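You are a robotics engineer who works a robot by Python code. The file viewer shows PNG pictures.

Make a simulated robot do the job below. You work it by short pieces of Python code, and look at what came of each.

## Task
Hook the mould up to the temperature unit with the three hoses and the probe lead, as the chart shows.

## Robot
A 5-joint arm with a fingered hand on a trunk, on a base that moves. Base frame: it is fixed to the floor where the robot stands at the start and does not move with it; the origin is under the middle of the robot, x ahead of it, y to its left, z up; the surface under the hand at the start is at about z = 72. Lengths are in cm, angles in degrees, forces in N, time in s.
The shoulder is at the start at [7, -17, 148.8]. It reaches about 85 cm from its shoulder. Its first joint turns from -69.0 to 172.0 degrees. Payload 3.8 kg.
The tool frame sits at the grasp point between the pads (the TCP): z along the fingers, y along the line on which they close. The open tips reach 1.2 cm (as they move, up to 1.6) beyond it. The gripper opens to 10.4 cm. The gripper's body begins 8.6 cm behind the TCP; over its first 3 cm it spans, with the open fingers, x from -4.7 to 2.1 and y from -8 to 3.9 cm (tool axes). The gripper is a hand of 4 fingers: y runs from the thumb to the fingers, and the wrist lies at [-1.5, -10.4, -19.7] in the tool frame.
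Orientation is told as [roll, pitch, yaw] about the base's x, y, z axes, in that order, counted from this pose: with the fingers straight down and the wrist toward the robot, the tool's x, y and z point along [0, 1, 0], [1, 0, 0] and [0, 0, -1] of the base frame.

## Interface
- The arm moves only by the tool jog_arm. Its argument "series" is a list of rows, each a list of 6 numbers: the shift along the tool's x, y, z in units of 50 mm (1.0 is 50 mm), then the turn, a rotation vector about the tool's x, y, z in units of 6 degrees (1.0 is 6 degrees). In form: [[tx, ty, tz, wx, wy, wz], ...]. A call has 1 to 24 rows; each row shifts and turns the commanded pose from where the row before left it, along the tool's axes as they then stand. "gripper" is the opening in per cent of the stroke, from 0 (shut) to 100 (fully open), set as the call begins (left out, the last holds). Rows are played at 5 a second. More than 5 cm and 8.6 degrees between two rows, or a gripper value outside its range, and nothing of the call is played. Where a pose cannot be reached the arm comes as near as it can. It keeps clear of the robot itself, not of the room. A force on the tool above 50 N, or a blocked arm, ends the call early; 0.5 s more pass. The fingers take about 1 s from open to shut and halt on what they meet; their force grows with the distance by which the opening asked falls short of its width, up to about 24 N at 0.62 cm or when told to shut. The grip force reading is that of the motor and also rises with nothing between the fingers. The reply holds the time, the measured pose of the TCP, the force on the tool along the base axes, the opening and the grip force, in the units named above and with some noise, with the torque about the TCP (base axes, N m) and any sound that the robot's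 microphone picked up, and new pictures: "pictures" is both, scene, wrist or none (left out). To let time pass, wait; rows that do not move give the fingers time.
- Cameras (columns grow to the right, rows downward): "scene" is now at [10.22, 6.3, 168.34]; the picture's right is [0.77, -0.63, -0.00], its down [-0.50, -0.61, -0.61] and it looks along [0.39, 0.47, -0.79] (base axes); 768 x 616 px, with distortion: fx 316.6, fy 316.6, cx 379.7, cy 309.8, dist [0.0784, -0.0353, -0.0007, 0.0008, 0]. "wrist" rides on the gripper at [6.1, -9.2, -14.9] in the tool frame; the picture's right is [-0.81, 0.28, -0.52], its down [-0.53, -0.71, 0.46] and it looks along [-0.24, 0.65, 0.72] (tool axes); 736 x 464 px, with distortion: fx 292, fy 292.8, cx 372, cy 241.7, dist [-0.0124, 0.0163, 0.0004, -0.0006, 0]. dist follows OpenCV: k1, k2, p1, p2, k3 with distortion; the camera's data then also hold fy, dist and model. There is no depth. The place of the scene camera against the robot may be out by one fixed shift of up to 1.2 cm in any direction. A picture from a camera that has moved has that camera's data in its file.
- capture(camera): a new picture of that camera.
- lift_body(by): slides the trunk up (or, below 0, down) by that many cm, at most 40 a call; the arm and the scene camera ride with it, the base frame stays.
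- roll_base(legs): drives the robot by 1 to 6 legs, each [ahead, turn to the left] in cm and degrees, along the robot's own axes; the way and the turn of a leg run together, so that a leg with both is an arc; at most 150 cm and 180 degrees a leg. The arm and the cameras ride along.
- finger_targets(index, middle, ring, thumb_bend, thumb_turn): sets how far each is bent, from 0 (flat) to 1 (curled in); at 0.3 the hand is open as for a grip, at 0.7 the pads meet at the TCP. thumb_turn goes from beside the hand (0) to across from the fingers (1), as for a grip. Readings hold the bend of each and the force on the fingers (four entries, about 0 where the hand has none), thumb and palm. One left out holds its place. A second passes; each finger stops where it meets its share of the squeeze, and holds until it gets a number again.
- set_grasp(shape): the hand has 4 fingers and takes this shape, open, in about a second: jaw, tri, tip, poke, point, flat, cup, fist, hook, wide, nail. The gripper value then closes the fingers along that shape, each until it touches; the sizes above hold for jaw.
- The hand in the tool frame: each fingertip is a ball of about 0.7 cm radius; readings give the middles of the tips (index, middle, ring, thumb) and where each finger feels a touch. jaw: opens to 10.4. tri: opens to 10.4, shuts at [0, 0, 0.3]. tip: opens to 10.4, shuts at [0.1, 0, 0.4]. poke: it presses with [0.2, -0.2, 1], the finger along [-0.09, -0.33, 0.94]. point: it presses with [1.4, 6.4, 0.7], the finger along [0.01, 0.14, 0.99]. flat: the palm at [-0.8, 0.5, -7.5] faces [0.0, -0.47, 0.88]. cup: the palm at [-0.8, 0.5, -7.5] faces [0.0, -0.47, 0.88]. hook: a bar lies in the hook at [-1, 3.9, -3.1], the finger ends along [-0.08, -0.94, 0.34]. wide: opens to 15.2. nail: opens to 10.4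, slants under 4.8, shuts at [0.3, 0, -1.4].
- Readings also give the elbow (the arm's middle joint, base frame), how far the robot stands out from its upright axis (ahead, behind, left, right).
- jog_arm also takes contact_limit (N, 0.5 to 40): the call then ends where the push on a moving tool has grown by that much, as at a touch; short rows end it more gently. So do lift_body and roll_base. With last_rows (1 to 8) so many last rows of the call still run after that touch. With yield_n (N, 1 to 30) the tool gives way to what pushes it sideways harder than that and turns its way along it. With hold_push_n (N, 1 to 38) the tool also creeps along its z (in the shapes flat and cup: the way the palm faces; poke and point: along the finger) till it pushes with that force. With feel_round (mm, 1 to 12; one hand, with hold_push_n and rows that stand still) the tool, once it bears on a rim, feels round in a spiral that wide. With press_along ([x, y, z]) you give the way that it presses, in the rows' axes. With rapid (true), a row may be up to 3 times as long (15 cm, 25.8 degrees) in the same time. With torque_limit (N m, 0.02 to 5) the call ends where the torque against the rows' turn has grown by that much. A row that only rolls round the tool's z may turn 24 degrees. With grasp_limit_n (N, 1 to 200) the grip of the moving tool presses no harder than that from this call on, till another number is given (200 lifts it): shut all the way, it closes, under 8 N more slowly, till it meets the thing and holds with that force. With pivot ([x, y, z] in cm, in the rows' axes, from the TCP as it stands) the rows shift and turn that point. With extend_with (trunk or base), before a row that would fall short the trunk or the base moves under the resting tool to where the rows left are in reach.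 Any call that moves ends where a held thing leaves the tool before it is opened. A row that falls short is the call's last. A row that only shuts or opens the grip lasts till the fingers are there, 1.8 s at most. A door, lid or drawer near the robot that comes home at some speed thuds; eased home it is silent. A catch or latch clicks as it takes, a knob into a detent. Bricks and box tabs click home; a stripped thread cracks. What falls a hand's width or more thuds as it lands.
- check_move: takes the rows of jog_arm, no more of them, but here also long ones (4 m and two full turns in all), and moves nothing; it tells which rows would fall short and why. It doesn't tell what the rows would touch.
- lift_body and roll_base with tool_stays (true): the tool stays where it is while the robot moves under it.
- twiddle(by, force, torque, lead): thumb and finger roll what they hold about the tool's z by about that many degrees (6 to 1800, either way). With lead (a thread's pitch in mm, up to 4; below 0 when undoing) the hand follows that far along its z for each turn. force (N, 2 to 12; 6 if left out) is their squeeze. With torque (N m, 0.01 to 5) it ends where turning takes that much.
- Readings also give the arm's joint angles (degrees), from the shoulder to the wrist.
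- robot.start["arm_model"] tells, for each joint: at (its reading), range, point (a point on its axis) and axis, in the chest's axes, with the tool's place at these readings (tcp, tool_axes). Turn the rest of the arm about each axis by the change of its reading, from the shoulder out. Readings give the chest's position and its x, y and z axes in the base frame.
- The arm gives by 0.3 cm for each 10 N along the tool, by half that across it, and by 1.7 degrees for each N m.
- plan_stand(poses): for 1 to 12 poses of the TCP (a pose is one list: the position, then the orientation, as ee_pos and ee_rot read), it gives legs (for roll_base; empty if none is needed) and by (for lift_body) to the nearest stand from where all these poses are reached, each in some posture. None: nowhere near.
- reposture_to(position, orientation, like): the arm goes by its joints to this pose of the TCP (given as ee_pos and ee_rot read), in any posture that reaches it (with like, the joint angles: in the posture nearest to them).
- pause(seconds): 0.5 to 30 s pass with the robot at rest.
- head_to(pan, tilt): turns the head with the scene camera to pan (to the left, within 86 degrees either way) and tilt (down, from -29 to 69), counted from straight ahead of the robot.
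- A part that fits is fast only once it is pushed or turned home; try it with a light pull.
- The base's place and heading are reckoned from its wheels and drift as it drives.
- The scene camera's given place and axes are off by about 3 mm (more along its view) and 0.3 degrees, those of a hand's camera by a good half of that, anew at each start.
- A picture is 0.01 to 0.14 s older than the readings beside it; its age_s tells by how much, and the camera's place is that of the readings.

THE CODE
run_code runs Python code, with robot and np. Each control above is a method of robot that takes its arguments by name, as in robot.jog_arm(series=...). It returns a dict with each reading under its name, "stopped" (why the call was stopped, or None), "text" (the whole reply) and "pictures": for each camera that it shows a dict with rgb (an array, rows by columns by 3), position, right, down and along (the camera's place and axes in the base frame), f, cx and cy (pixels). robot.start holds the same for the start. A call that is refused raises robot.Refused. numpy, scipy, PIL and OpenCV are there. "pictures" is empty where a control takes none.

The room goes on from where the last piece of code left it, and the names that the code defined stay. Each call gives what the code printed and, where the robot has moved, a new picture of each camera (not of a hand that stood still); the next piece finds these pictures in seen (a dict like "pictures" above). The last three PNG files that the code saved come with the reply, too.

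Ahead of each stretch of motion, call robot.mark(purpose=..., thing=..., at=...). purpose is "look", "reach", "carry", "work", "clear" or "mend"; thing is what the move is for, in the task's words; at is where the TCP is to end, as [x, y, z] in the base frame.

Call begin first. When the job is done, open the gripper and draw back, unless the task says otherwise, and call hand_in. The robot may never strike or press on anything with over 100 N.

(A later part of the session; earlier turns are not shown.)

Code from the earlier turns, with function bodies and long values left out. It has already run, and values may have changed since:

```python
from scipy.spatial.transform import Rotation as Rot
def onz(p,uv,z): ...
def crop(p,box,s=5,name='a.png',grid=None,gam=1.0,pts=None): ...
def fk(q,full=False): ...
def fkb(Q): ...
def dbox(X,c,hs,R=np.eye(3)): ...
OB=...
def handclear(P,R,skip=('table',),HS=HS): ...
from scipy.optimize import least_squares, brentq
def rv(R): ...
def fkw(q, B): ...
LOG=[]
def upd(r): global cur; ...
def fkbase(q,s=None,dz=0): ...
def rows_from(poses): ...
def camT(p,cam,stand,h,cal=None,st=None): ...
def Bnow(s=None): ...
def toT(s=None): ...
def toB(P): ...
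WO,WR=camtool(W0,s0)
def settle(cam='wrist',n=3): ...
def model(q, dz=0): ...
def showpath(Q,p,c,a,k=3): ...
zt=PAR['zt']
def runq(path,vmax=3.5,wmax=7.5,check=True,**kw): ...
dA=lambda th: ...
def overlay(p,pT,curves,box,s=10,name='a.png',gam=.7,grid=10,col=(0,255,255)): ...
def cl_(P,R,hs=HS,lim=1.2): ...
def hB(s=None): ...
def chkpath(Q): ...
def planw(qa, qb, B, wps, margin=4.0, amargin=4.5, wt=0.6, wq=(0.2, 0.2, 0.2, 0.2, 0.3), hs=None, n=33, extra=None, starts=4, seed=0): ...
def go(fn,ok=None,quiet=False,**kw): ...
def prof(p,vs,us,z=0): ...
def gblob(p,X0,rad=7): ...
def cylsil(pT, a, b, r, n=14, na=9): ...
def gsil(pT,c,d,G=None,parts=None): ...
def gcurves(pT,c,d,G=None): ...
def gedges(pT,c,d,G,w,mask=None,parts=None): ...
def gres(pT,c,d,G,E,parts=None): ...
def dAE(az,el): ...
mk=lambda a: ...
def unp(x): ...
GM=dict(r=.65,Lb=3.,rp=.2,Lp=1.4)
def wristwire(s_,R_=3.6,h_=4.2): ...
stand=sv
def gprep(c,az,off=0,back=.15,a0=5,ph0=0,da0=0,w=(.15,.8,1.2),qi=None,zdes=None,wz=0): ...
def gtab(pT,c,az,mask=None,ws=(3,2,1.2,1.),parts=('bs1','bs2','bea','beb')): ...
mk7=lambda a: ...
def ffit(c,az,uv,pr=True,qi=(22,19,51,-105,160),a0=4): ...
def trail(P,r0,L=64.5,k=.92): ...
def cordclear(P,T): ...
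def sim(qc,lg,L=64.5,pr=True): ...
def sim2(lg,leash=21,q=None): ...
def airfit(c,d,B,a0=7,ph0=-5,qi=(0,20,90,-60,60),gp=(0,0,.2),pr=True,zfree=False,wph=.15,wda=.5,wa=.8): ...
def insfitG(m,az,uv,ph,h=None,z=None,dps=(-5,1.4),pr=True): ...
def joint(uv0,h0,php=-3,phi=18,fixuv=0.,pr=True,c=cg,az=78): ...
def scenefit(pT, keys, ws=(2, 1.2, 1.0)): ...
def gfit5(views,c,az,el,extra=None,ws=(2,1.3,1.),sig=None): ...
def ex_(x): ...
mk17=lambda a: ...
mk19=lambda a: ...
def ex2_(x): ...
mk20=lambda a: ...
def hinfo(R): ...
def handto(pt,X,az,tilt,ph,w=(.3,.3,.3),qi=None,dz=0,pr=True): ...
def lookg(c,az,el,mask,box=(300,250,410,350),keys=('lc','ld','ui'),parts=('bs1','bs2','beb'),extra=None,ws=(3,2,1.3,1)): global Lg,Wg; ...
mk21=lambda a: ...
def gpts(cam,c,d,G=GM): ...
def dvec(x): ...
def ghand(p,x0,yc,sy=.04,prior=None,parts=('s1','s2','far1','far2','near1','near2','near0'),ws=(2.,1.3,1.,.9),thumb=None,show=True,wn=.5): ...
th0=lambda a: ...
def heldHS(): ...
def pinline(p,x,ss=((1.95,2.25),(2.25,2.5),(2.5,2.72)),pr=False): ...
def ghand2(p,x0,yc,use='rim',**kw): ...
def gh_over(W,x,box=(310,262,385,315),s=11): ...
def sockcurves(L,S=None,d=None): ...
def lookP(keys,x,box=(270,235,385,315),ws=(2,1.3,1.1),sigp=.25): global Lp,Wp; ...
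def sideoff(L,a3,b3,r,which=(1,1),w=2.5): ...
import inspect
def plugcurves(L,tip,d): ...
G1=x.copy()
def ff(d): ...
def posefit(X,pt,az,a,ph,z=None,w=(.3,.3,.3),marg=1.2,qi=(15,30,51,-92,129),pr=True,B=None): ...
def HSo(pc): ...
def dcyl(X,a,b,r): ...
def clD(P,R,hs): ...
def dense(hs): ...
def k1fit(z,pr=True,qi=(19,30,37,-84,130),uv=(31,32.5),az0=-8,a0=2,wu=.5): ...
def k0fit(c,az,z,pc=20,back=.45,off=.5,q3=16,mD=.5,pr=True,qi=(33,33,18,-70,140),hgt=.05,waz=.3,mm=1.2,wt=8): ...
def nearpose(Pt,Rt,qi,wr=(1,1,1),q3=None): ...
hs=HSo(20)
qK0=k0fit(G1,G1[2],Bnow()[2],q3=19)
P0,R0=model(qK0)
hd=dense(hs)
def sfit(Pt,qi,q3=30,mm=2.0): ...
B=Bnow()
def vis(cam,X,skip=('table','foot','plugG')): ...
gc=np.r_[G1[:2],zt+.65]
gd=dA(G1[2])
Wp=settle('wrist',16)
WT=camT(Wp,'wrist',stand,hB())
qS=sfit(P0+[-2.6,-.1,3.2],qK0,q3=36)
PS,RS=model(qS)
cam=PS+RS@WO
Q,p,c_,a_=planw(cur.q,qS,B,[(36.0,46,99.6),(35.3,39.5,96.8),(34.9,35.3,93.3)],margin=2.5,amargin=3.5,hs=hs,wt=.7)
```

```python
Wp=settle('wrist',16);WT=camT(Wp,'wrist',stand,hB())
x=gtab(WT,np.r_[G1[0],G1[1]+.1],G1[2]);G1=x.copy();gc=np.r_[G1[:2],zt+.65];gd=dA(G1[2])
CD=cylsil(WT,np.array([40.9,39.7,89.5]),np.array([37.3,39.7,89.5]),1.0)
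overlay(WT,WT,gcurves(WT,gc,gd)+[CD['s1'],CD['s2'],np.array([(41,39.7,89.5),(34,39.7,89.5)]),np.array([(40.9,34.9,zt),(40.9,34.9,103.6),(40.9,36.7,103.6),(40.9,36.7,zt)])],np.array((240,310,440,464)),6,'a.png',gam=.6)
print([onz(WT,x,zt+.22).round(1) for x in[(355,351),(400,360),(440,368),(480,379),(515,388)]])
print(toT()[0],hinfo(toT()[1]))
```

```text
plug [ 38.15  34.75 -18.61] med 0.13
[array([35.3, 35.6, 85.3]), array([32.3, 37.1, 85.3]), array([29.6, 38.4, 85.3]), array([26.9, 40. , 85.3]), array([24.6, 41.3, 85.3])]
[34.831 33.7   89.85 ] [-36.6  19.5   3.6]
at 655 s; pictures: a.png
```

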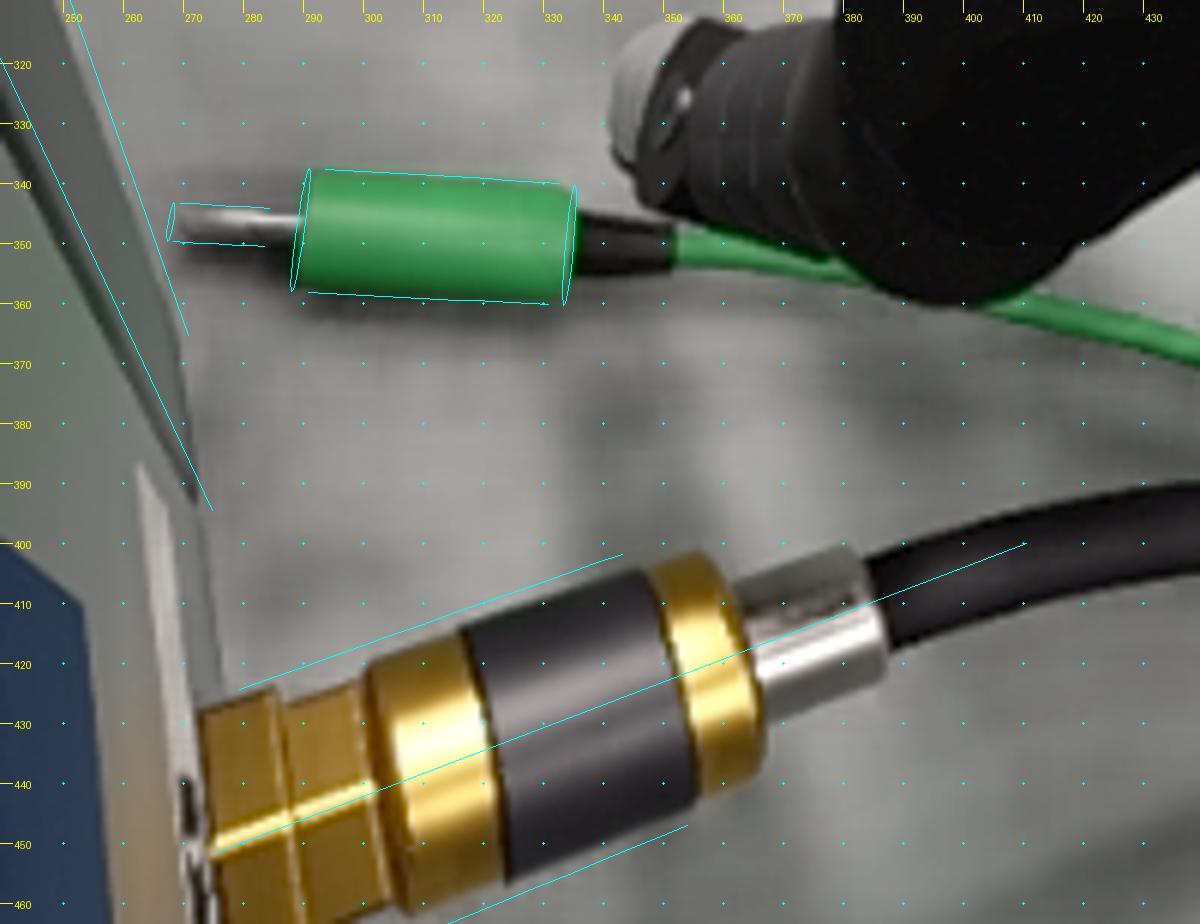

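```python
def clD(P,R,hs):
    X=hs[:,:3]@R.T+P;return min((dcyl(X,(41,39.7,89.5),(37.5,39.7,89.5),.93)-hs[:,3]).min(),(dcyl(X,(37,39.7,89.5),(33.5,39.6,89.2),.55)-hs[:,3]).min(),(dcyl(X,(33.5,39.6,89.2),(27,40.8,86),.42)-hs[:,3]).min())
qK0=k0fit(G1,G1[2],Bnow()[2],q3=19,off=.4,hgt=.12);P0,R0=model(qK0)
def clP(P,R,hs,c=None,d=None):
    c=gc if c is None else c;d=gd if d is None else d
    X=hs[:,:3]@R.T+P;e=dcyl(X,c-1.3*d,c+1.3*d,.65)-hs[:,3];return e[[0,10,30]].round(2)
Pn=toT()[0];wp=[Pn,P0+[-1.3,-.25,2.3],P0+[-.45,-.08,1.25],P0+[-.1,0,.5],P0];qs=[cur.q];ts=[0,.4,.72,.9,1]
for X,t in zip(wp[1:-1],ts[1:-1]):
    qi=cur.q+(qK0-cur.q)*t;qs.append(least_squares(lambda q:np.r_[20*(model(q)[0]-X),.3*(q-qi)],qi).x)
qs.append(qK0)
for q in qs:
    P_,R_=model(q);print(q.round(1),P_.round(2),hinfo(R_),'D %.2f'%clD(P_,R_,hd),clP(P_,R_,hd),{k:float(v[0]) for k,v in cl_(P_,R_,hd,2.5).items() if k!='plugD'})
rows=rows_from([fkbase(q) for q in qs]);print(np.round(rows,2));print(robot.check_move(series=rows)['text'].split('\n')[0])
```

```text
z 145.83 q [ 33.  33.  19. -72. 142.] [-19.3  11.6   7.9] TCP [37.52 34.3  86.72] arm 3.6 D 0.41 {'mould': 1.6, 'plateR': 2.0} tip heights [1.22 0.86 1.51] cost 27.1
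[ 26.2  31.9  35.5 -92.2 162.6] [34.83 33.7  89.85] [-36.6  19.5   3.6] D 2.32 [4.34 4.14 2.62] {}
[ 29.4  32.4  28.9 -85.5 154.2] [36.22 34.05 89.02] [-30.5  15.6   4.8] D 1.38 [2.98 2.63 1.76] {'table': 2.4}
[ 31.4  32.6  23.4 -78.8 147.5] [37.07 34.22 87.97] [-24.8  13.2   6.3] D 0.82 [1.85 1.51 0.94] {'mould': 2.2, 'plateR': 2.2, 'table': 1.4}
[ 32.2  32.7  20.4 -74.5 143.7] [37.42 34.3  87.22] [-21.3  12.1   7.4] D 0.51 [1.24 1.03 0.44] {'mould': 2.0, 'plateR': 2.0, 'table': 0.6}
[ 32.6  32.7  18.8 -72.  141.6] [37.52 34.3  86.72] [-19.3  11.6   7.9] D 0.41 [1.   0.93 0.14] {'mould': 1.6, 'plateR': 2.0, 'table': 0.1}
[[ 0.11 -0.21  0.23  0.51 -0.71 -0.93]
 [ 0.07 -0.1   0.25  0.49 -0.49 -0.87]
 [ 0.02 -0.03  0.16  0.3  -0.24 -0.55]
 [-0.    0.01  0.1   0.16 -0.13 -0.32]]
every row is in reach
at 655 s; pictures: scene, wrist
```

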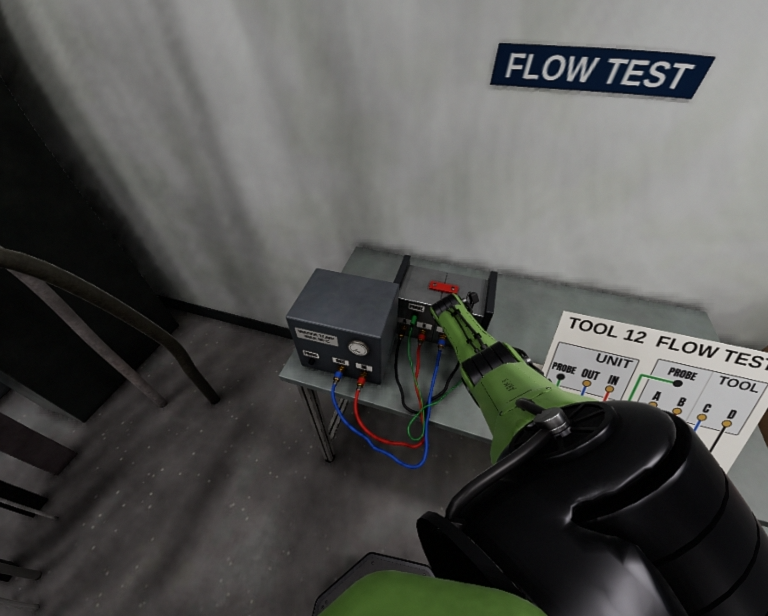

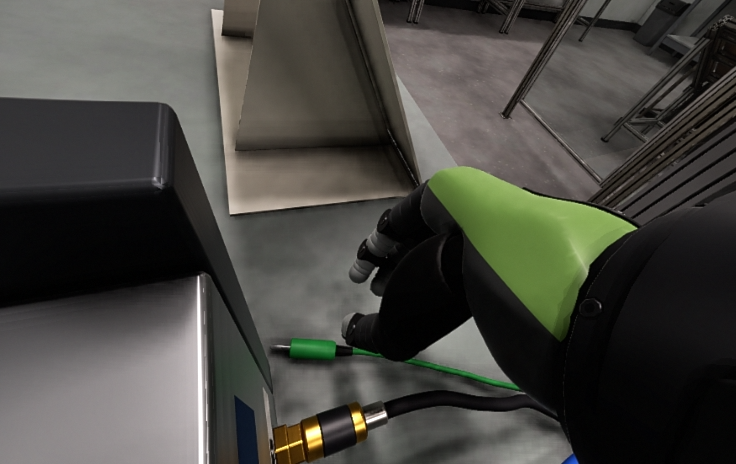

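```python
r=go('jog_arm',series=rows,quiet=True,contact_limit=3,ok='')
Wp=settle('wrist',6);P_,R_=toT();print(P_.round(2),hinfo(R_),cur.q.round(1),Bnow().round(2),r['force'],r['finger forces'],r.get('touch'),r['fingertips'])
print('tips',[(P_+R_@t-[0,0,zt]).round(2).tolist() for t in np.array(r['fingertips'])[[0,1,3]]],'D %.2f'%clD(P_,R_,hd))
```

```text
[37.62 34.14 86.79] [-19.3  11.9   8.2] [ 32.9  32.8  18.2 -71.4 141.6] [-31.56  40.29 145.83  52.2 ] [0.6, -1.4, 0.1] [0.1, 0.0, 0.0, 0.0, 0.1, 0.0] None [[0.88, 1.72, 0.38], [-0.85, 1.71, 0.35], [-2.45, -0.71, -5.7], [-0.01, -1.76, 0.21]]
tips [[38.01, 32.25, 1.25], [36.4, 32.82, 0.93], [38.19, 35.82, 1.71]] D 0.60
at 657 s; pictures: scene, wrist
```

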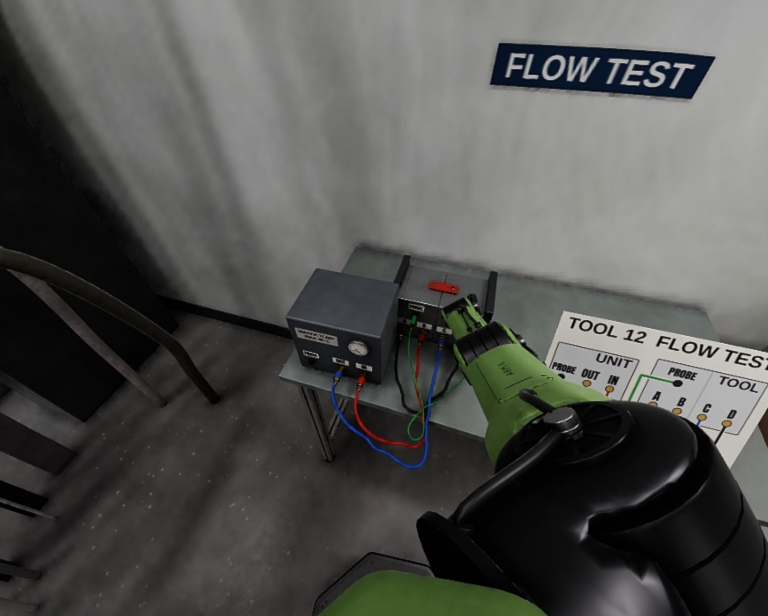

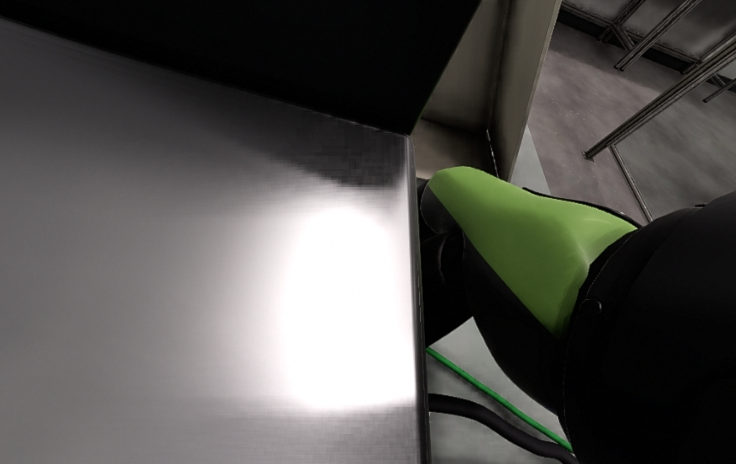

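```python
Pt=P_+[0.0,.2,-.27];q1=least_squares(lambda q:np.r_[20*(model(q)[0]-Pt),.3*(q-cur.q-np.array([.5,0,-1.2,0,-1.5]))],cur.q).x
P1,R1=model(q1);print(q1.round(1),P1.round(2),hinfo(R1),'D %.2f'%clD(P1,R1,hd),clP(P1,R1,hd),cl_(P1,R1,hd,2))
r=go('jog_arm',series=rows_from([fkbase(cur.q),fkbase(q1)]),quiet=True,contact_limit=3,ok='')
print(r['force'],r['finger forces'],r.get('touch'),toT()[0].round(2))
r=go('jog_arm',series=[[0]*6]*5,gripper=0,grasp_limit_n=4,quiet=True)
Wp=settle('wrist',4);P_,R_=toT();print(P_.round(2),hinfo(R_),cur.q.round(1),r['force'],r.get('mean force'),r['finger_gap'],r['gripper_force'],r['finger forces'],r.get('touch'),r['fingertips'])
print('tips',[(P_+R_@t-[0,0,zt]).round(2).tolist() for t in np.array(r['fingertips'])[[0,1,3]]])
```

```text
[ 33.1  32.7  17.4 -70.2 140.2] [37.62 34.34 86.52] [-17.9  11.4   8.5] D 0.34 [0.87 0.87 0.09] {'mould': (1.5, [6.2, -9.4, -15.4]), 'plateR': (1.9, [0.0, -2.7, -1.1]), 'table': (-0.1, [-0.9, 1.7, 0.4]), 'plugD': (0.0, [0.0, -3.8, -3.9])}
[0.3, -0.3, 1.5] [0.1, 1.4, 0.0, 0.0, 0.0, 0.0] [None, [-1.29, 1.45, 1.09], None, None] [37.52 34.32 86.56]
[37.54 34.58 86.59] [-17.8  11.4   8.6] [ 33.   32.6  17.7 -70.4 140.2] [0.6, 0.4, 2.8] [-0.03, 0.22, 2.07] 0.61 4.6 [1.8, 1.0, 0.0, 0.0, 4.2, 0.0] [[0.86, 0.31, 0.69], [-0.89, 0.36, 0.64], None, [-0.07, -0.81, 0.62]] [[0.91, 0.78, 0.4], [-0.75, 0.97, 0.28], [-2.57, -0.6, -6.28], [0.01, -1.35, 0.3]]
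tips [[38.27, 33.6, 1.16], [36.64, 33.91, 0.92], [37.99, 35.89, 1.38]]
at 659 s; pictures: scene, wrist
```

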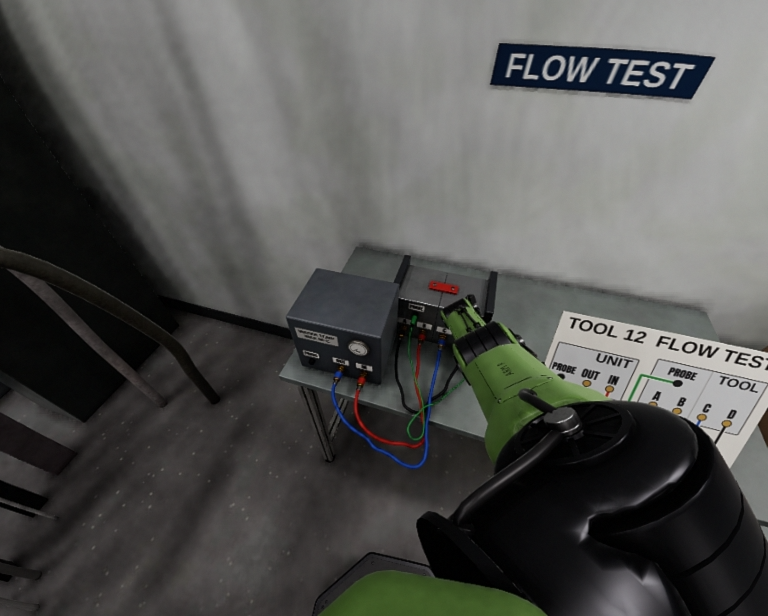

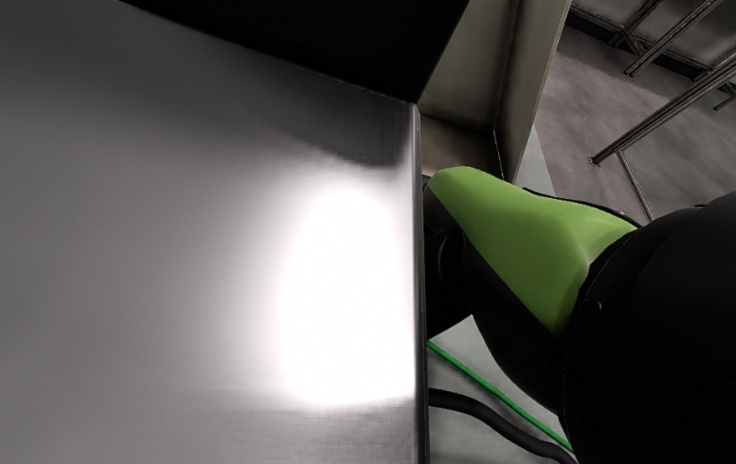

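```python
qF=k1fit(Bnow()[2],uv=(31.2,33),az0=-3,a0=1.5,wu=1.)
P_,R_=toT();pin=np.array([0,-.25,.93]);X0=P_+R_@pin;print(X0-[0,0,zt])
PF,RF=model(qF);X1=np.r_[(PF+RF@pin)[:2],X0[2]-.03];hc=dense(HSo(12))
qs=[cur.q]
for t in np.linspace(0,1,9)[1:]:
    s_=t**1.4;qi=cur.q+(qF-cur.q)*t;X=X0+(X1-X0)*t;Rw=Rot.from_rotvec(rv(RF@R_.T)*s_).as_matrix()@R_
    def f(q):
        p,R=model(q);return np.r_[30*(p+R@pin-X),.5*np.degrees(rv(R@Rw.T))*[1,1,.5],.05*(q-qi),10*max(0,1.4-handclear(p,R,('table','foot','plugD','hoseD'),hc))]
    qs.append(least_squares(f,qi).x)
for q in qs:
    Pq,Rq=model(q);print(q.round(1),Pq.round(2),hinfo(Rq),'D %.2f'%clD(Pq,Rq,hc),{k:float(v[0]) for k,v in cl_(Pq,Rq,hc,2.5).items() if k not in('plugD','hoseD')})
rows=rows_from([fkbase(q) for q in qs]);print(robot.check_move(series=rows)['text'].split('\n')[0])
```

```text
F1 q [ 15.  32.  47. -88. 126.] [ 1.2  1.6 -0.4] TCP [31.66 33.48 86.2 ] arm 7.5 D 1.50 {'mould': 2.1} cost 0.6
[37.825 34.897  0.612]
[ 33.   32.6  17.7 -70.4 140.2] [37.54 34.58 86.59] [-17.8  11.4   8.6] D 0.37 {'mould': 1.6, 'plateR': 2.1, 'table': 0.0}
[ 30.9  32.3  21.5 -73.9 141.1] [36.78 34.46 86.6 ] [-18.   11.1   7.1] D 0.43 {'mould': 1.4, 'table': 0.1}
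[ 22.9  32.   35.  -79.  141.6] [36.02 34.32 86.6 ] [-13.9  12.6   5.7] D 0.75 {'mould': 1.4, 'table': 0.1}
[ 20.7  32.   38.6 -81.  139.3] [35.28 34.18 86.6 ] [-11.   11.3   4.3] D 0.82 {'mould': 1.4, 'table': 0.1}
[ 19.6  31.9  40.5 -82.8 136.9] [34.56 34.04 86.61] [-8.7  9.5  2.9] D 0.89 {'mould': 1.4, 'table': 0.2}
[ 19.   31.8  41.5 -84.5 134.4] [33.83 33.9  86.62] [-6.8  7.3  1.7] D 0.96 {'mould': 1.4, 'table': 0.3}
[ 17.8  31.8  43.4 -86.1 131.9] [33.11 33.77 86.62] [-4.5  5.3  0.7] D 1.07 {'mould': 1.5, 'table': 0.3}
[ 16.1  31.7  46.1 -87.5 129.2] [32.38 33.63 86.62] [-1.6  3.5 -0.1] D 1.38 {'mould': 1.8, 'table': 0.4}
[ 14.5  31.7  48.6 -88.7 126.4] [31.66 33.49 86.63] [ 1.3  1.6 -0.7] D 1.84 {'mould': 2.2, 'table': 0.4}
every row is in reach
at 659 s; pictures: scene, wrist
```

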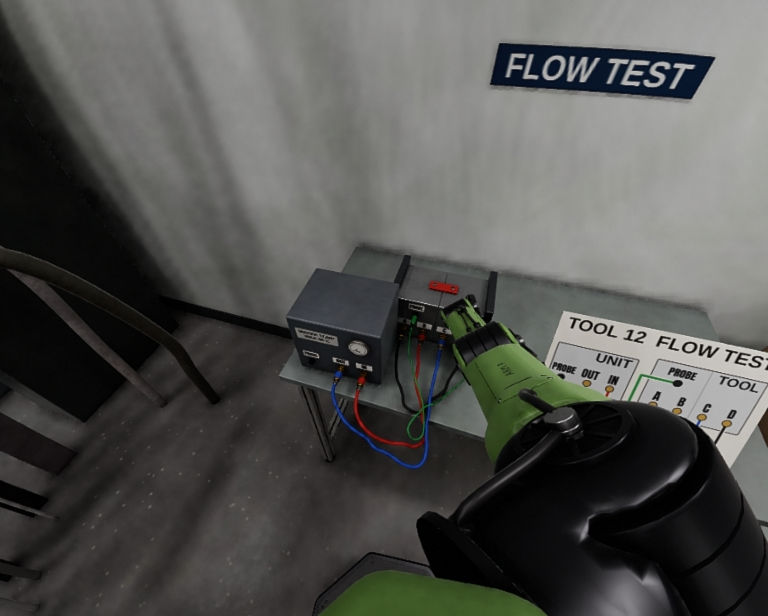

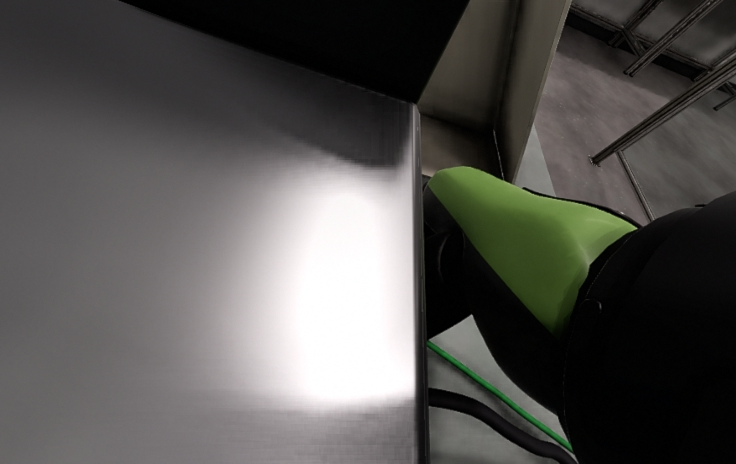

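```python
N=10;qE=qs[-1];Xs=[X0+(X1-X0)*t for t in np.linspace(0,1,N+1)];q0=cur.q.copy()
Bq=Bnow();p0_,R0_=fkw(q0,Bq)[:2];dPm=P_-p0_;dRm=R_@R0_.T
def mdl(q):
    p,R=fkw(q,Bq)[:2];return p+dPm,dRm@R
def f(x):
    Qq=np.vstack([q0,x.reshape(-1,5),qE]);e=[(.6*np.diff(Qq,2,axis=0)).ravel(),(.15*np.diff(Qq,axis=0)).ravel()]
    for q,X in zip(Qq[1:-1],Xs[1:-1]):
        p,R=mdl(q);e.append(np.r_[np.array([6,15,60])*(p+R@pin-X),12*max(0,1.3-handclear(p,R,('table','foot','plugD','hoseD'),hc)),20*max(0,.45-clD(p,R,hc))])
    return np.concatenate(e)
x0=np.array([q0+(qE-q0)*t for t in np.linspace(0,1,N+1)[1:-1]]).ravel();s=least_squares(f,x0,max_nfev=30);qs2=np.vstack([q0,s.x.reshape(-1,5),qE])
for q in qs2:
    Pq,Rq=mdl(q);print(q.round(1),Pq.round(2),hinfo(Rq),'D %.2f'%clD(Pq,Rq,hc),{k:float(v[0]) for k,v in cl_(Pq,Rq,hc,2.5).items() if k not in('plugD','hoseD')})
rows=rows_from([fkbase(q) for q in qs2]);t=robot.check_move(series=rows)['text'].split('\n')[0];print(t)
assert 'every row' in t and min(handclear(*mdl(q),('table','foot','plugD','hoseD'),hc) for q in qs2)>1.0
robot.mark(purpose='carry',thing='free green probe plug, slid out of the corner by the mould',at=[float(x) for x in toB(mdl(qE)[0])])
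r=go('jog_arm',series=rows,quiet=True,contact_limit=6,ok='')
Wp=settle('wrist',12);P_,R_=toT();print(P_.round(2),hinfo(R_),cur.q.round(1),Bnow().round(2),r['force'],r['finger_gap'],r['gripper_force'],r['finger forces'],r.get('touch'),r['fingertips'])
crop(Wp,(290,230,440,350),7,'a.png',10,.6)
```

```text
[ 33.   32.6  17.7 -70.4 140.2] [37.54 34.58 86.59] [-17.8  11.4   8.6] D 0.37 {'mould': 1.6, 'plateR': 2.1, 'table': 0.0}
[ 33.5  33.   17.4 -67.  131.1] [37.02 34.42 86.59] [-8.   9.   8.3] D 0.63 {'mould': 1.4, 'table': 0.1}
[ 33.8  33.4  17.3 -64.2 123.8] [36.49 34.29 86.59] [-0.2  7.2  8.2] D 1.10 {'mould': 1.3, 'table': 0.1}
[ 34.   33.8  17.5 -62.4 119.7] [35.94 34.23 86.59] [4.6 6.6 8.3] D 1.21 {'mould': 1.7, 'table': 0.1}
[ 34.3  33.4  17.9 -61.1 118.9] [35.26 34.13 86.58] [5.8 7.7 8.4] D 1.33 {'mould': 2.4, 'table': 0.1}
[ 37.4  23.6  19.8 -59.2 118.5] [33.95 32.81 86.63] [-0.3 14.9  6.4] D 2.37 {'table': 0.1}
[ 48.7 -14.7  22.3 -57.8 112.7] [31.81 32.32 86.55] [-20.6  37.4  -5.7] D 1.77 {'table': -0.0}
[ 53.3 -30.3  22.2 -57.9 110.6] [31.02 33.7  86.38] [-29.4  47.4 -10.5] D 0.11 {'table': -0.3, 'hoseC': 1.5}
[ 52.7 -28.1  22.4 -58.9 113.2] [31.33 33.41 86.38] [-31.5  46.9  -6.8] D 0.34 {'table': -0.3, 'hoseC': 1.9}
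[ 43.5  -0.3  27.8 -66.8 120.7] [30.3  31.98 86.57] [-20.8  29.9   3.4] D 3.42 {'table': -0.1}
[ 14.5  31.7  48.6 -88.7 126.4] [11.31 20.38 79.95] [-3.  19.8 31.8] D 24.04 {}
would fall short: row 2, 3, 4, 5, 6, 7, 8, 9, 10 (row 2: the arm is stretched; short by 0.2 cm and 4.0 degrees; no clear posture reaches the last pose from here; with extend_with the robot looks for a place from which the rows are in reach)
Traceback (most recent call last):
  File "code568", line 14, in <module>
    assert 'every row' in t and min(handclear(*mdl(q),('table','foot','plugD','hoseD'),hc) for q in qs2)>1.0
           ^^^^^^^^^^^^^^^^^^^^^^^^^^^^^^^^^^^^^^^^^^^^^^^^^^^^^^^^^^^^^^^^^^^^^^^^^^^^^^^^^^^^^^^^^^^^^^^^^
AssertionError
at 659 s; pictures: scene, wrist
```

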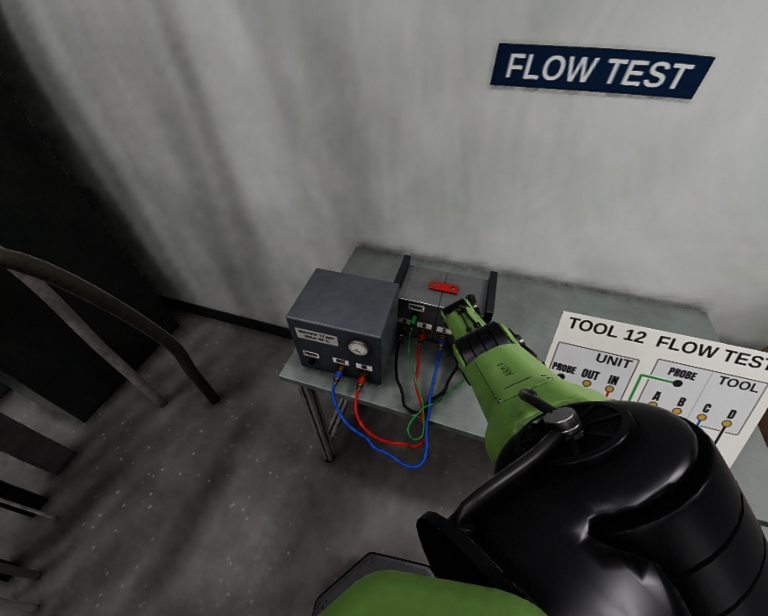

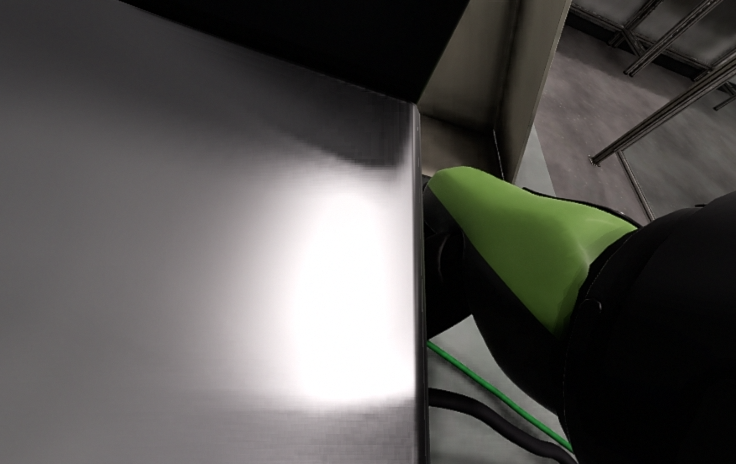

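```python
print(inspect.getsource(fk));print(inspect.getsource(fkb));print(robot.start['arm_model'])
import types
used=set()
def names(co):
    for n in co.co_names: used.add(n)
    for k in co.co_consts:
        if isinstance(k,types.CodeType): names(k)
for k,v in list(globals().items()):
    if isinstance(v,types.FunctionType) and v.__globals__ is globals() and k not in('f','ff','mdl','names'): names(v.__code__)
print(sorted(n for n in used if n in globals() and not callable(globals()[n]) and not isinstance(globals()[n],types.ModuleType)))
```

```text
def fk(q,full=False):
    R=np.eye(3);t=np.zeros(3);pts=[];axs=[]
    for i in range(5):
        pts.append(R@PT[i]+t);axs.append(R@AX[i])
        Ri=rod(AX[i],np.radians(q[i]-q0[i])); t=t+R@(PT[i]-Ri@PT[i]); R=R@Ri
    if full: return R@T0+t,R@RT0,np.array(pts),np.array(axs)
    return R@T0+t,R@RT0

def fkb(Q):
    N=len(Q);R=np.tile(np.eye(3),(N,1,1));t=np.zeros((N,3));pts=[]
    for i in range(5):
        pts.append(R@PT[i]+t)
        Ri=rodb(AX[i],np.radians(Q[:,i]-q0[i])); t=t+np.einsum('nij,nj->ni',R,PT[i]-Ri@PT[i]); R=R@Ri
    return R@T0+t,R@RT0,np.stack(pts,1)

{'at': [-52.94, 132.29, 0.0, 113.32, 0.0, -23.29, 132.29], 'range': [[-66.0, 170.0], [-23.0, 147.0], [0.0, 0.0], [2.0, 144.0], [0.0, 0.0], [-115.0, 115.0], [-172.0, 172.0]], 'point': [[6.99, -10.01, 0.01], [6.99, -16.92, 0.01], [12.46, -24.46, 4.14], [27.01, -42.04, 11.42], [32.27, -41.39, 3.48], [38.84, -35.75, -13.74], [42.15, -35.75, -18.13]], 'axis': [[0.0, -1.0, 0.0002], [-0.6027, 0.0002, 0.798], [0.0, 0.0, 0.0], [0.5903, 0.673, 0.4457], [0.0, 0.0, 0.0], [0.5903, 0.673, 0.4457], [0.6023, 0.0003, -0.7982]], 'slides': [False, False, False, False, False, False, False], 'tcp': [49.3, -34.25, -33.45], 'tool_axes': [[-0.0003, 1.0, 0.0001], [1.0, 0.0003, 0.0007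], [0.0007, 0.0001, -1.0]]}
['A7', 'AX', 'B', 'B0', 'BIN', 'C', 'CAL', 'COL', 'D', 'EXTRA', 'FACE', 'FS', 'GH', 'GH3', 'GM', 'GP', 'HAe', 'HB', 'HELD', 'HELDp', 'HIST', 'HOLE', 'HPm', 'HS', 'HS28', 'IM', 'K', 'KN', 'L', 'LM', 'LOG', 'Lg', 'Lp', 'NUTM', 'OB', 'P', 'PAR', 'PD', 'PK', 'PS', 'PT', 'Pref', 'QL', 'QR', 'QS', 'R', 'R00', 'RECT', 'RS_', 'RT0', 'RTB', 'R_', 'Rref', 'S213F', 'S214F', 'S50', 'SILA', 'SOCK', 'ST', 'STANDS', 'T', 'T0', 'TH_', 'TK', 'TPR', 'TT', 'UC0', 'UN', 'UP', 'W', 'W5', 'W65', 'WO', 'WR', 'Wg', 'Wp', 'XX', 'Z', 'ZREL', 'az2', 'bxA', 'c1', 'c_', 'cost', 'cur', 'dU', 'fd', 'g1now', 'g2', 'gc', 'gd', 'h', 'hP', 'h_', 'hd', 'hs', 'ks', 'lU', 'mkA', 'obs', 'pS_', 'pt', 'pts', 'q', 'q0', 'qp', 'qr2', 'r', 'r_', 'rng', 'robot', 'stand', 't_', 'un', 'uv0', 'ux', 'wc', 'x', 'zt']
at 659 s; pictures: none, as the robot has not moved
```

```python
q0=np.array([-52.94,132.29,113.32,-23.29,132.29])
print(model(qF)[0]-PF,np.abs(model(qF)[1]-RF).max())
print(fkbase(cur.q)[0]-cur.P,np.degrees(rv(fkbase(cur.q)[1]@cur.R.T)))
```

```text
[0. 0. 0.] 0.0
[-0.127 -0.124  0.003] [ 0.034 -0.062 -0.12 ]
at 659 s; pictures: none, as the robot has not moved
```

```python
def slideplan(qE,Xa,Xb,pin,N=10,mm=1.3):
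    qA=cur.q.copy();Xs=[Xa+(Xb-Xa)*t for t in np.linspace(0,1,N+1)];Bq=Bnow();pa,Ra=fkw(qA,Bq)[:2];Pm,Rm=toT();dPm=Pm-pa;dRm=Rm@Ra.T
    def mdl(q):
        p,R=fkw(q,Bq)[:2];return p+dPm,dRm@R
    def f(x):
        Qq=np.vstack([qA,x.reshape(-1,5),qE]);e=[(.6*np.diff(Qq,2,axis=0)).ravel(),(.15*np.diff(Qq,axis=0)).ravel()]
        for q,X in zip(Qq[1:-1],Xs[1:-1]):
            p,R=mdl(q);e.append(np.r_[np.array([6,15,60])*(p+R@pin-X),12*max(0,mm-handclear(p,R,('table','foot','plugD','hoseD'),hc)),20*max(0,.45-clD(p,R,hc))])
        return np.concatenate(e)
    x0=np.array([qA+(qE-qA)*t for t in np.linspace(0,1,N+1)[1:-1]]).ravel();s=least_squares(f,x0,max_nfev=30);return np.vstack([qA,s.x.reshape(-1,5),qE])
qs2=slideplan(qE,X0,X1,pin)
for qq in qs2:
    Pq,Rq=model(qq);print(qq.round(1),Pq.round(2),hinfo(Rq),'D %.2f'%clD(Pq,Rq,hc),{k:float(v[0]) for k,v in cl_(Pq,Rq,hc,2.5).items() if k not in('plugD','hoseD')})
rows=rows_from([fkbase(qq) for qq in qs2]);print(robot.check_move(series=rows)['text'].split('\n')[0])
```

```text
[ 33.   32.6  17.7 -70.4 140.2] [37.54 34.58 86.59] [-17.8  11.4   8.6] D 0.37 {'mould': 1.6, 'plateR': 2.1, 'table': 0.0}
[ 30.5  32.3  22.2 -73.8 142. ] [36.92 34.45 86.59] [-18.4  11.8   7.4] D 0.43 {'mould': 1.5, 'table': 0.0}
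[ 28.   32.   26.6 -76.8 143.4] [36.31 34.39 86.59] [-18.6  12.2   6.4] D 0.57 {'mould': 1.3, 'table': 0.1}
[ 25.5  31.7  30.8 -79.3 144.2] [35.72 34.29 86.6 ] [-18.1  12.4   5.5] D 0.79 {'mould': 1.3, 'table': 0.1}
[ 23.3  31.6  34.5 -81.4 143.8] [35.1  34.18 86.6 ] [-16.8  12.1   4.5] D 0.83 {'mould': 1.3, 'table': 0.1}
[ 21.5  31.5  37.6 -83.1 142.3] [34.5  34.06 86.6 ] [-14.7  11.2   3.4] D 0.88 {'mould': 1.4, 'table': 0.2}
[ 19.8  31.5  40.2 -84.6 140. ] [33.92 33.95 86.61] [-12.    9.9   2.3] D 0.93 {'mould': 1.5, 'table': 0.2}
[ 18.3  31.6  42.6 -85.8 137. ] [33.35 33.83 86.62] [-9.   8.1  1.4] D 1.00 {'mould': 1.7, 'table': 0.3}
[ 17.   31.6  44.7 -86.9 133.7] [32.78 33.71 86.62] [-5.7  6.1  0.5] D 1.17 {'mould': 1.8, 'table': 0.3}
[ 15.7  31.7  46.7 -87.9 130.1] [32.22 33.6  86.62] [-2.2  3.9 -0.2] D 1.46 {'mould': 2.0, 'table': 0.4}
[ 14.5  31.7  48.6 -88.7 126.4] [31.66 33.49 86.63] [ 1.3  1.6 -0.7] D 1.84 {'mould': 2.2, 'table': 0.4}
every row is in reach
at 659 s; pictures: scene, wrist
```

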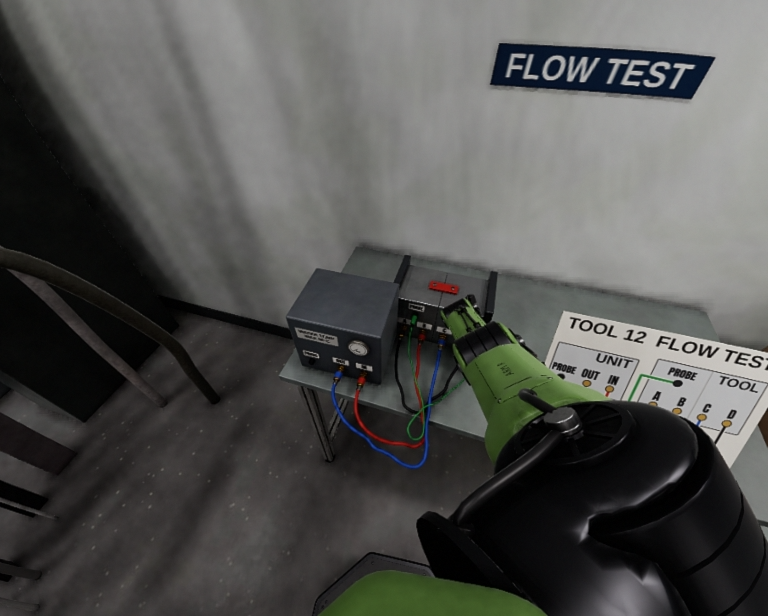

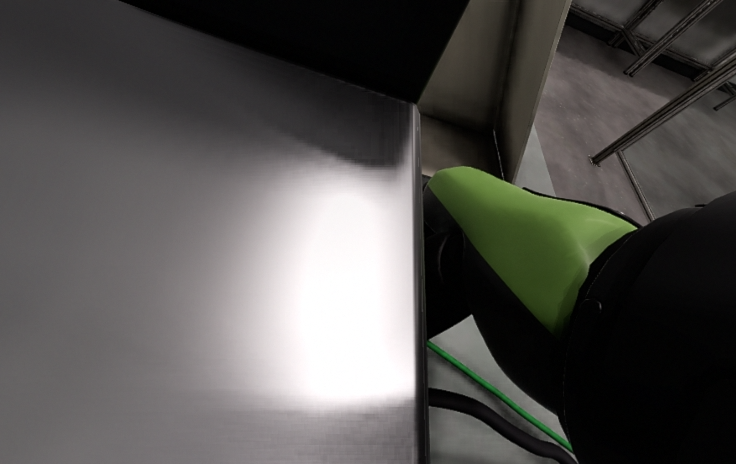

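```python
robot.mark(purpose='carry',thing='free green probe plug, slid out of the corner by the mould',at=[float(v) for v in toB(model(qE)[0])])
r=go('jog_arm',series=rows,quiet=True,contact_limit=6,ok='')
Wp=settle('wrist',12);P_,R_=toT();print(P_.round(2),hinfo(R_),cur.q.round(1),Bnow().round(2),r['force'],r['finger_gap'],r['gripper_force'],r['finger forces'],r.get('touch'),r['fingertips'])
crop(Wp,(290,230,440,350),7,'a.png',10,.6)
```

```text
[31.68 33.38 86.75] [ 1.   1.5 -0.9] [ 14.3  31.8  48.9 -89.  126.6] [-31.54  40.35 145.76  52.2 ] [0.6, 0.3, 2.2] 0.44 3.9 [2.4, 0.8, 0.0, 0.0, 3.5, 0.0] [[0.8, 0.31, 0.73], [-0.89, 0.44, 0.69], None, [-0.02, -0.66, 0.78]] [[0.91, 0.78, 0.4], [-0.75, 0.97, 0.28], [-2.55, -0.58, -6.29], [-0.03, -1.28, 0.29]]
at 662 s; pictures: scene, wrist, a.png
```

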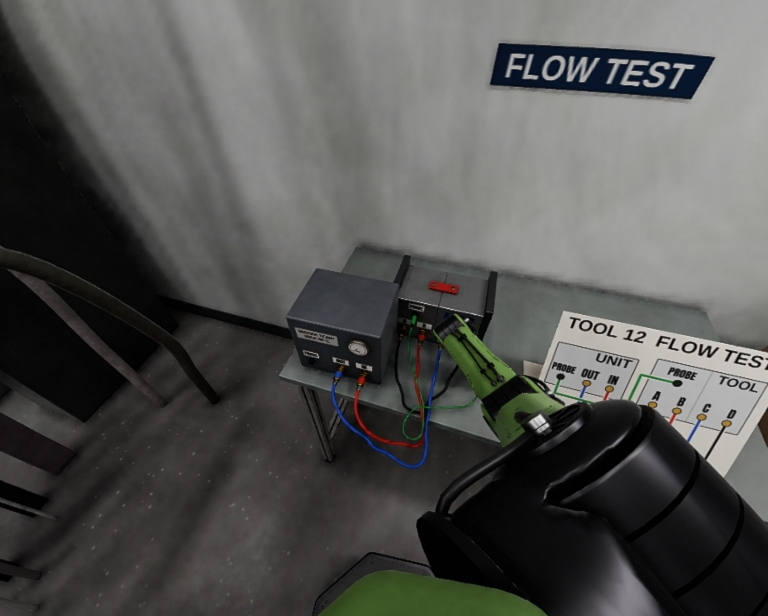

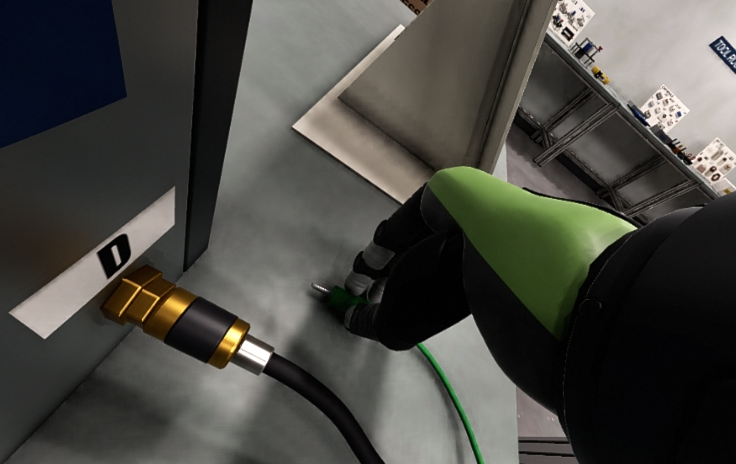

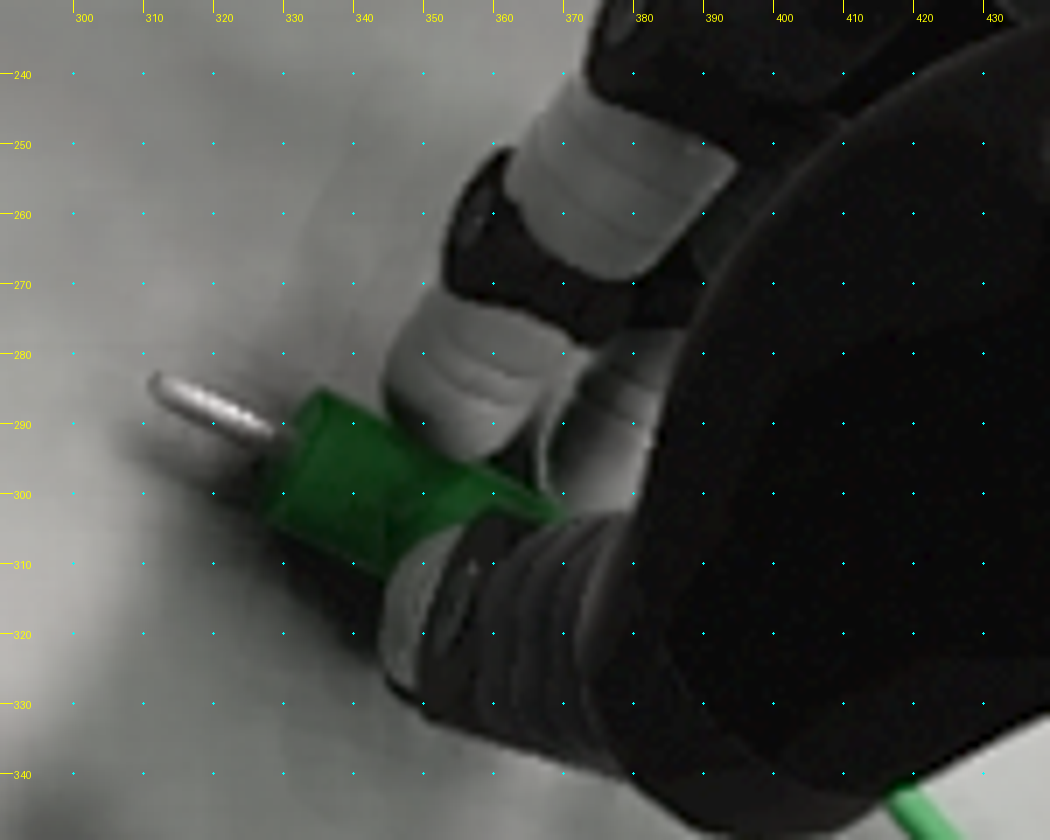

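```python
Wp=settle('wrist',20);WT=camT(Wp,'wrist',stand,hB());P_,R_=toT()
cg=P_+R_@[.6,-.2,1.];mk=lambda a:((a[:,0]<344)).astype(float)
xg=gtab(WT,cg,1.,mask=mk,parts=('bs1','bs2','beb','ps1','ps2','peb'))
print(list(gsil(WT,cg,dA(0),GM,None).keys()))
cG=np.r_[xg[:2],zt+.65];print('in tool',(R_.T@(cG-P_)).round(2),(R_.T@dA(xg[2])).round(3))
overlay(WT,WT,gcurves(WT,cG,dA(xg[2])),np.array((300,265,390,335)),11,'a.png',gam=.5)
# history of the last re-pick
for i,l in enumerate(LOG):
    if 590<l.r['time_s']<625 and l.P[2]<92: print(i,l.r['time_s'],l.P.round(2),l.r['force'],l.r['finger_gap'],l.r['gripper_force'],l.r['finger forces'],l.r.get('touch'))
```

```text
plug [32.46 33.62  0.32] med 0.07
['bs1', 'bs2', 'bea', 'beb', 'ps1', 'ps2', 'peb']
in tool [ 0.75 -0.25  1.01] [1.    0.012 0.027]
367 609.9 [ 8.3  51.74 88.94] [0.6, -0.5, 0.3] 2.6 0.0 [0.0, 0.0, 0.0, 0.0, 0.1, 0.1] None
368 611.1 [ 8.43 51.88 87.23] [-0.9, 0.8, 1.5] 2.63 0.0 [0.1, 0.0, 0.0, 0.0, 0.2, 0.1] None
369 612.1 [ 8.29 51.35 86.81] [0.2, 0.7, 1.2] 2.64 0.1 [0.0, 0.0, 0.1, 0.0, 0.5, 0.0] [None, None, None, [0.0, -1.58, 0.59]]
370 613.2 [ 8.29 50.83 86.44] [-0.2, 1.4, 1.5] 2.65 0.1 [1.2, 0.0, 0.0, 0.1, 0.0, 0.1] [[1.22, 2.2, 1.29], None, None, None]
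371 614.2 [ 8.23 50.94 86.72] [-1.0, 0.1, 1.0] 2.74 0.1 [0.1, 0.1, 0.0, 0.0, 0.1, 0.1] None
372 617.2 [ 8.24 50.82 86.91] [0.0, 0.4, 0.3] 0.27 8.5 [5.2, 5.0, 0.0, 0.1, 9.9, 0.1] [[0.92, 0.53, 0.18], [-0.87, 0.66, 0.34], None, [0.03, -0.63, 0.18]]
373 619.5 [ 8.08 50.86 89.92] [-0.4, 0.8, 0.0] 0.27 7.9 [5.1, 5.2, 0.1, 0.1, 9.9, 0.0] [[0.86, 0.53, 0.26], [-0.95, 0.56, 0.35], None, [0.0, -0.61, 0.22]]
at 662 s; pictures: a.png
```

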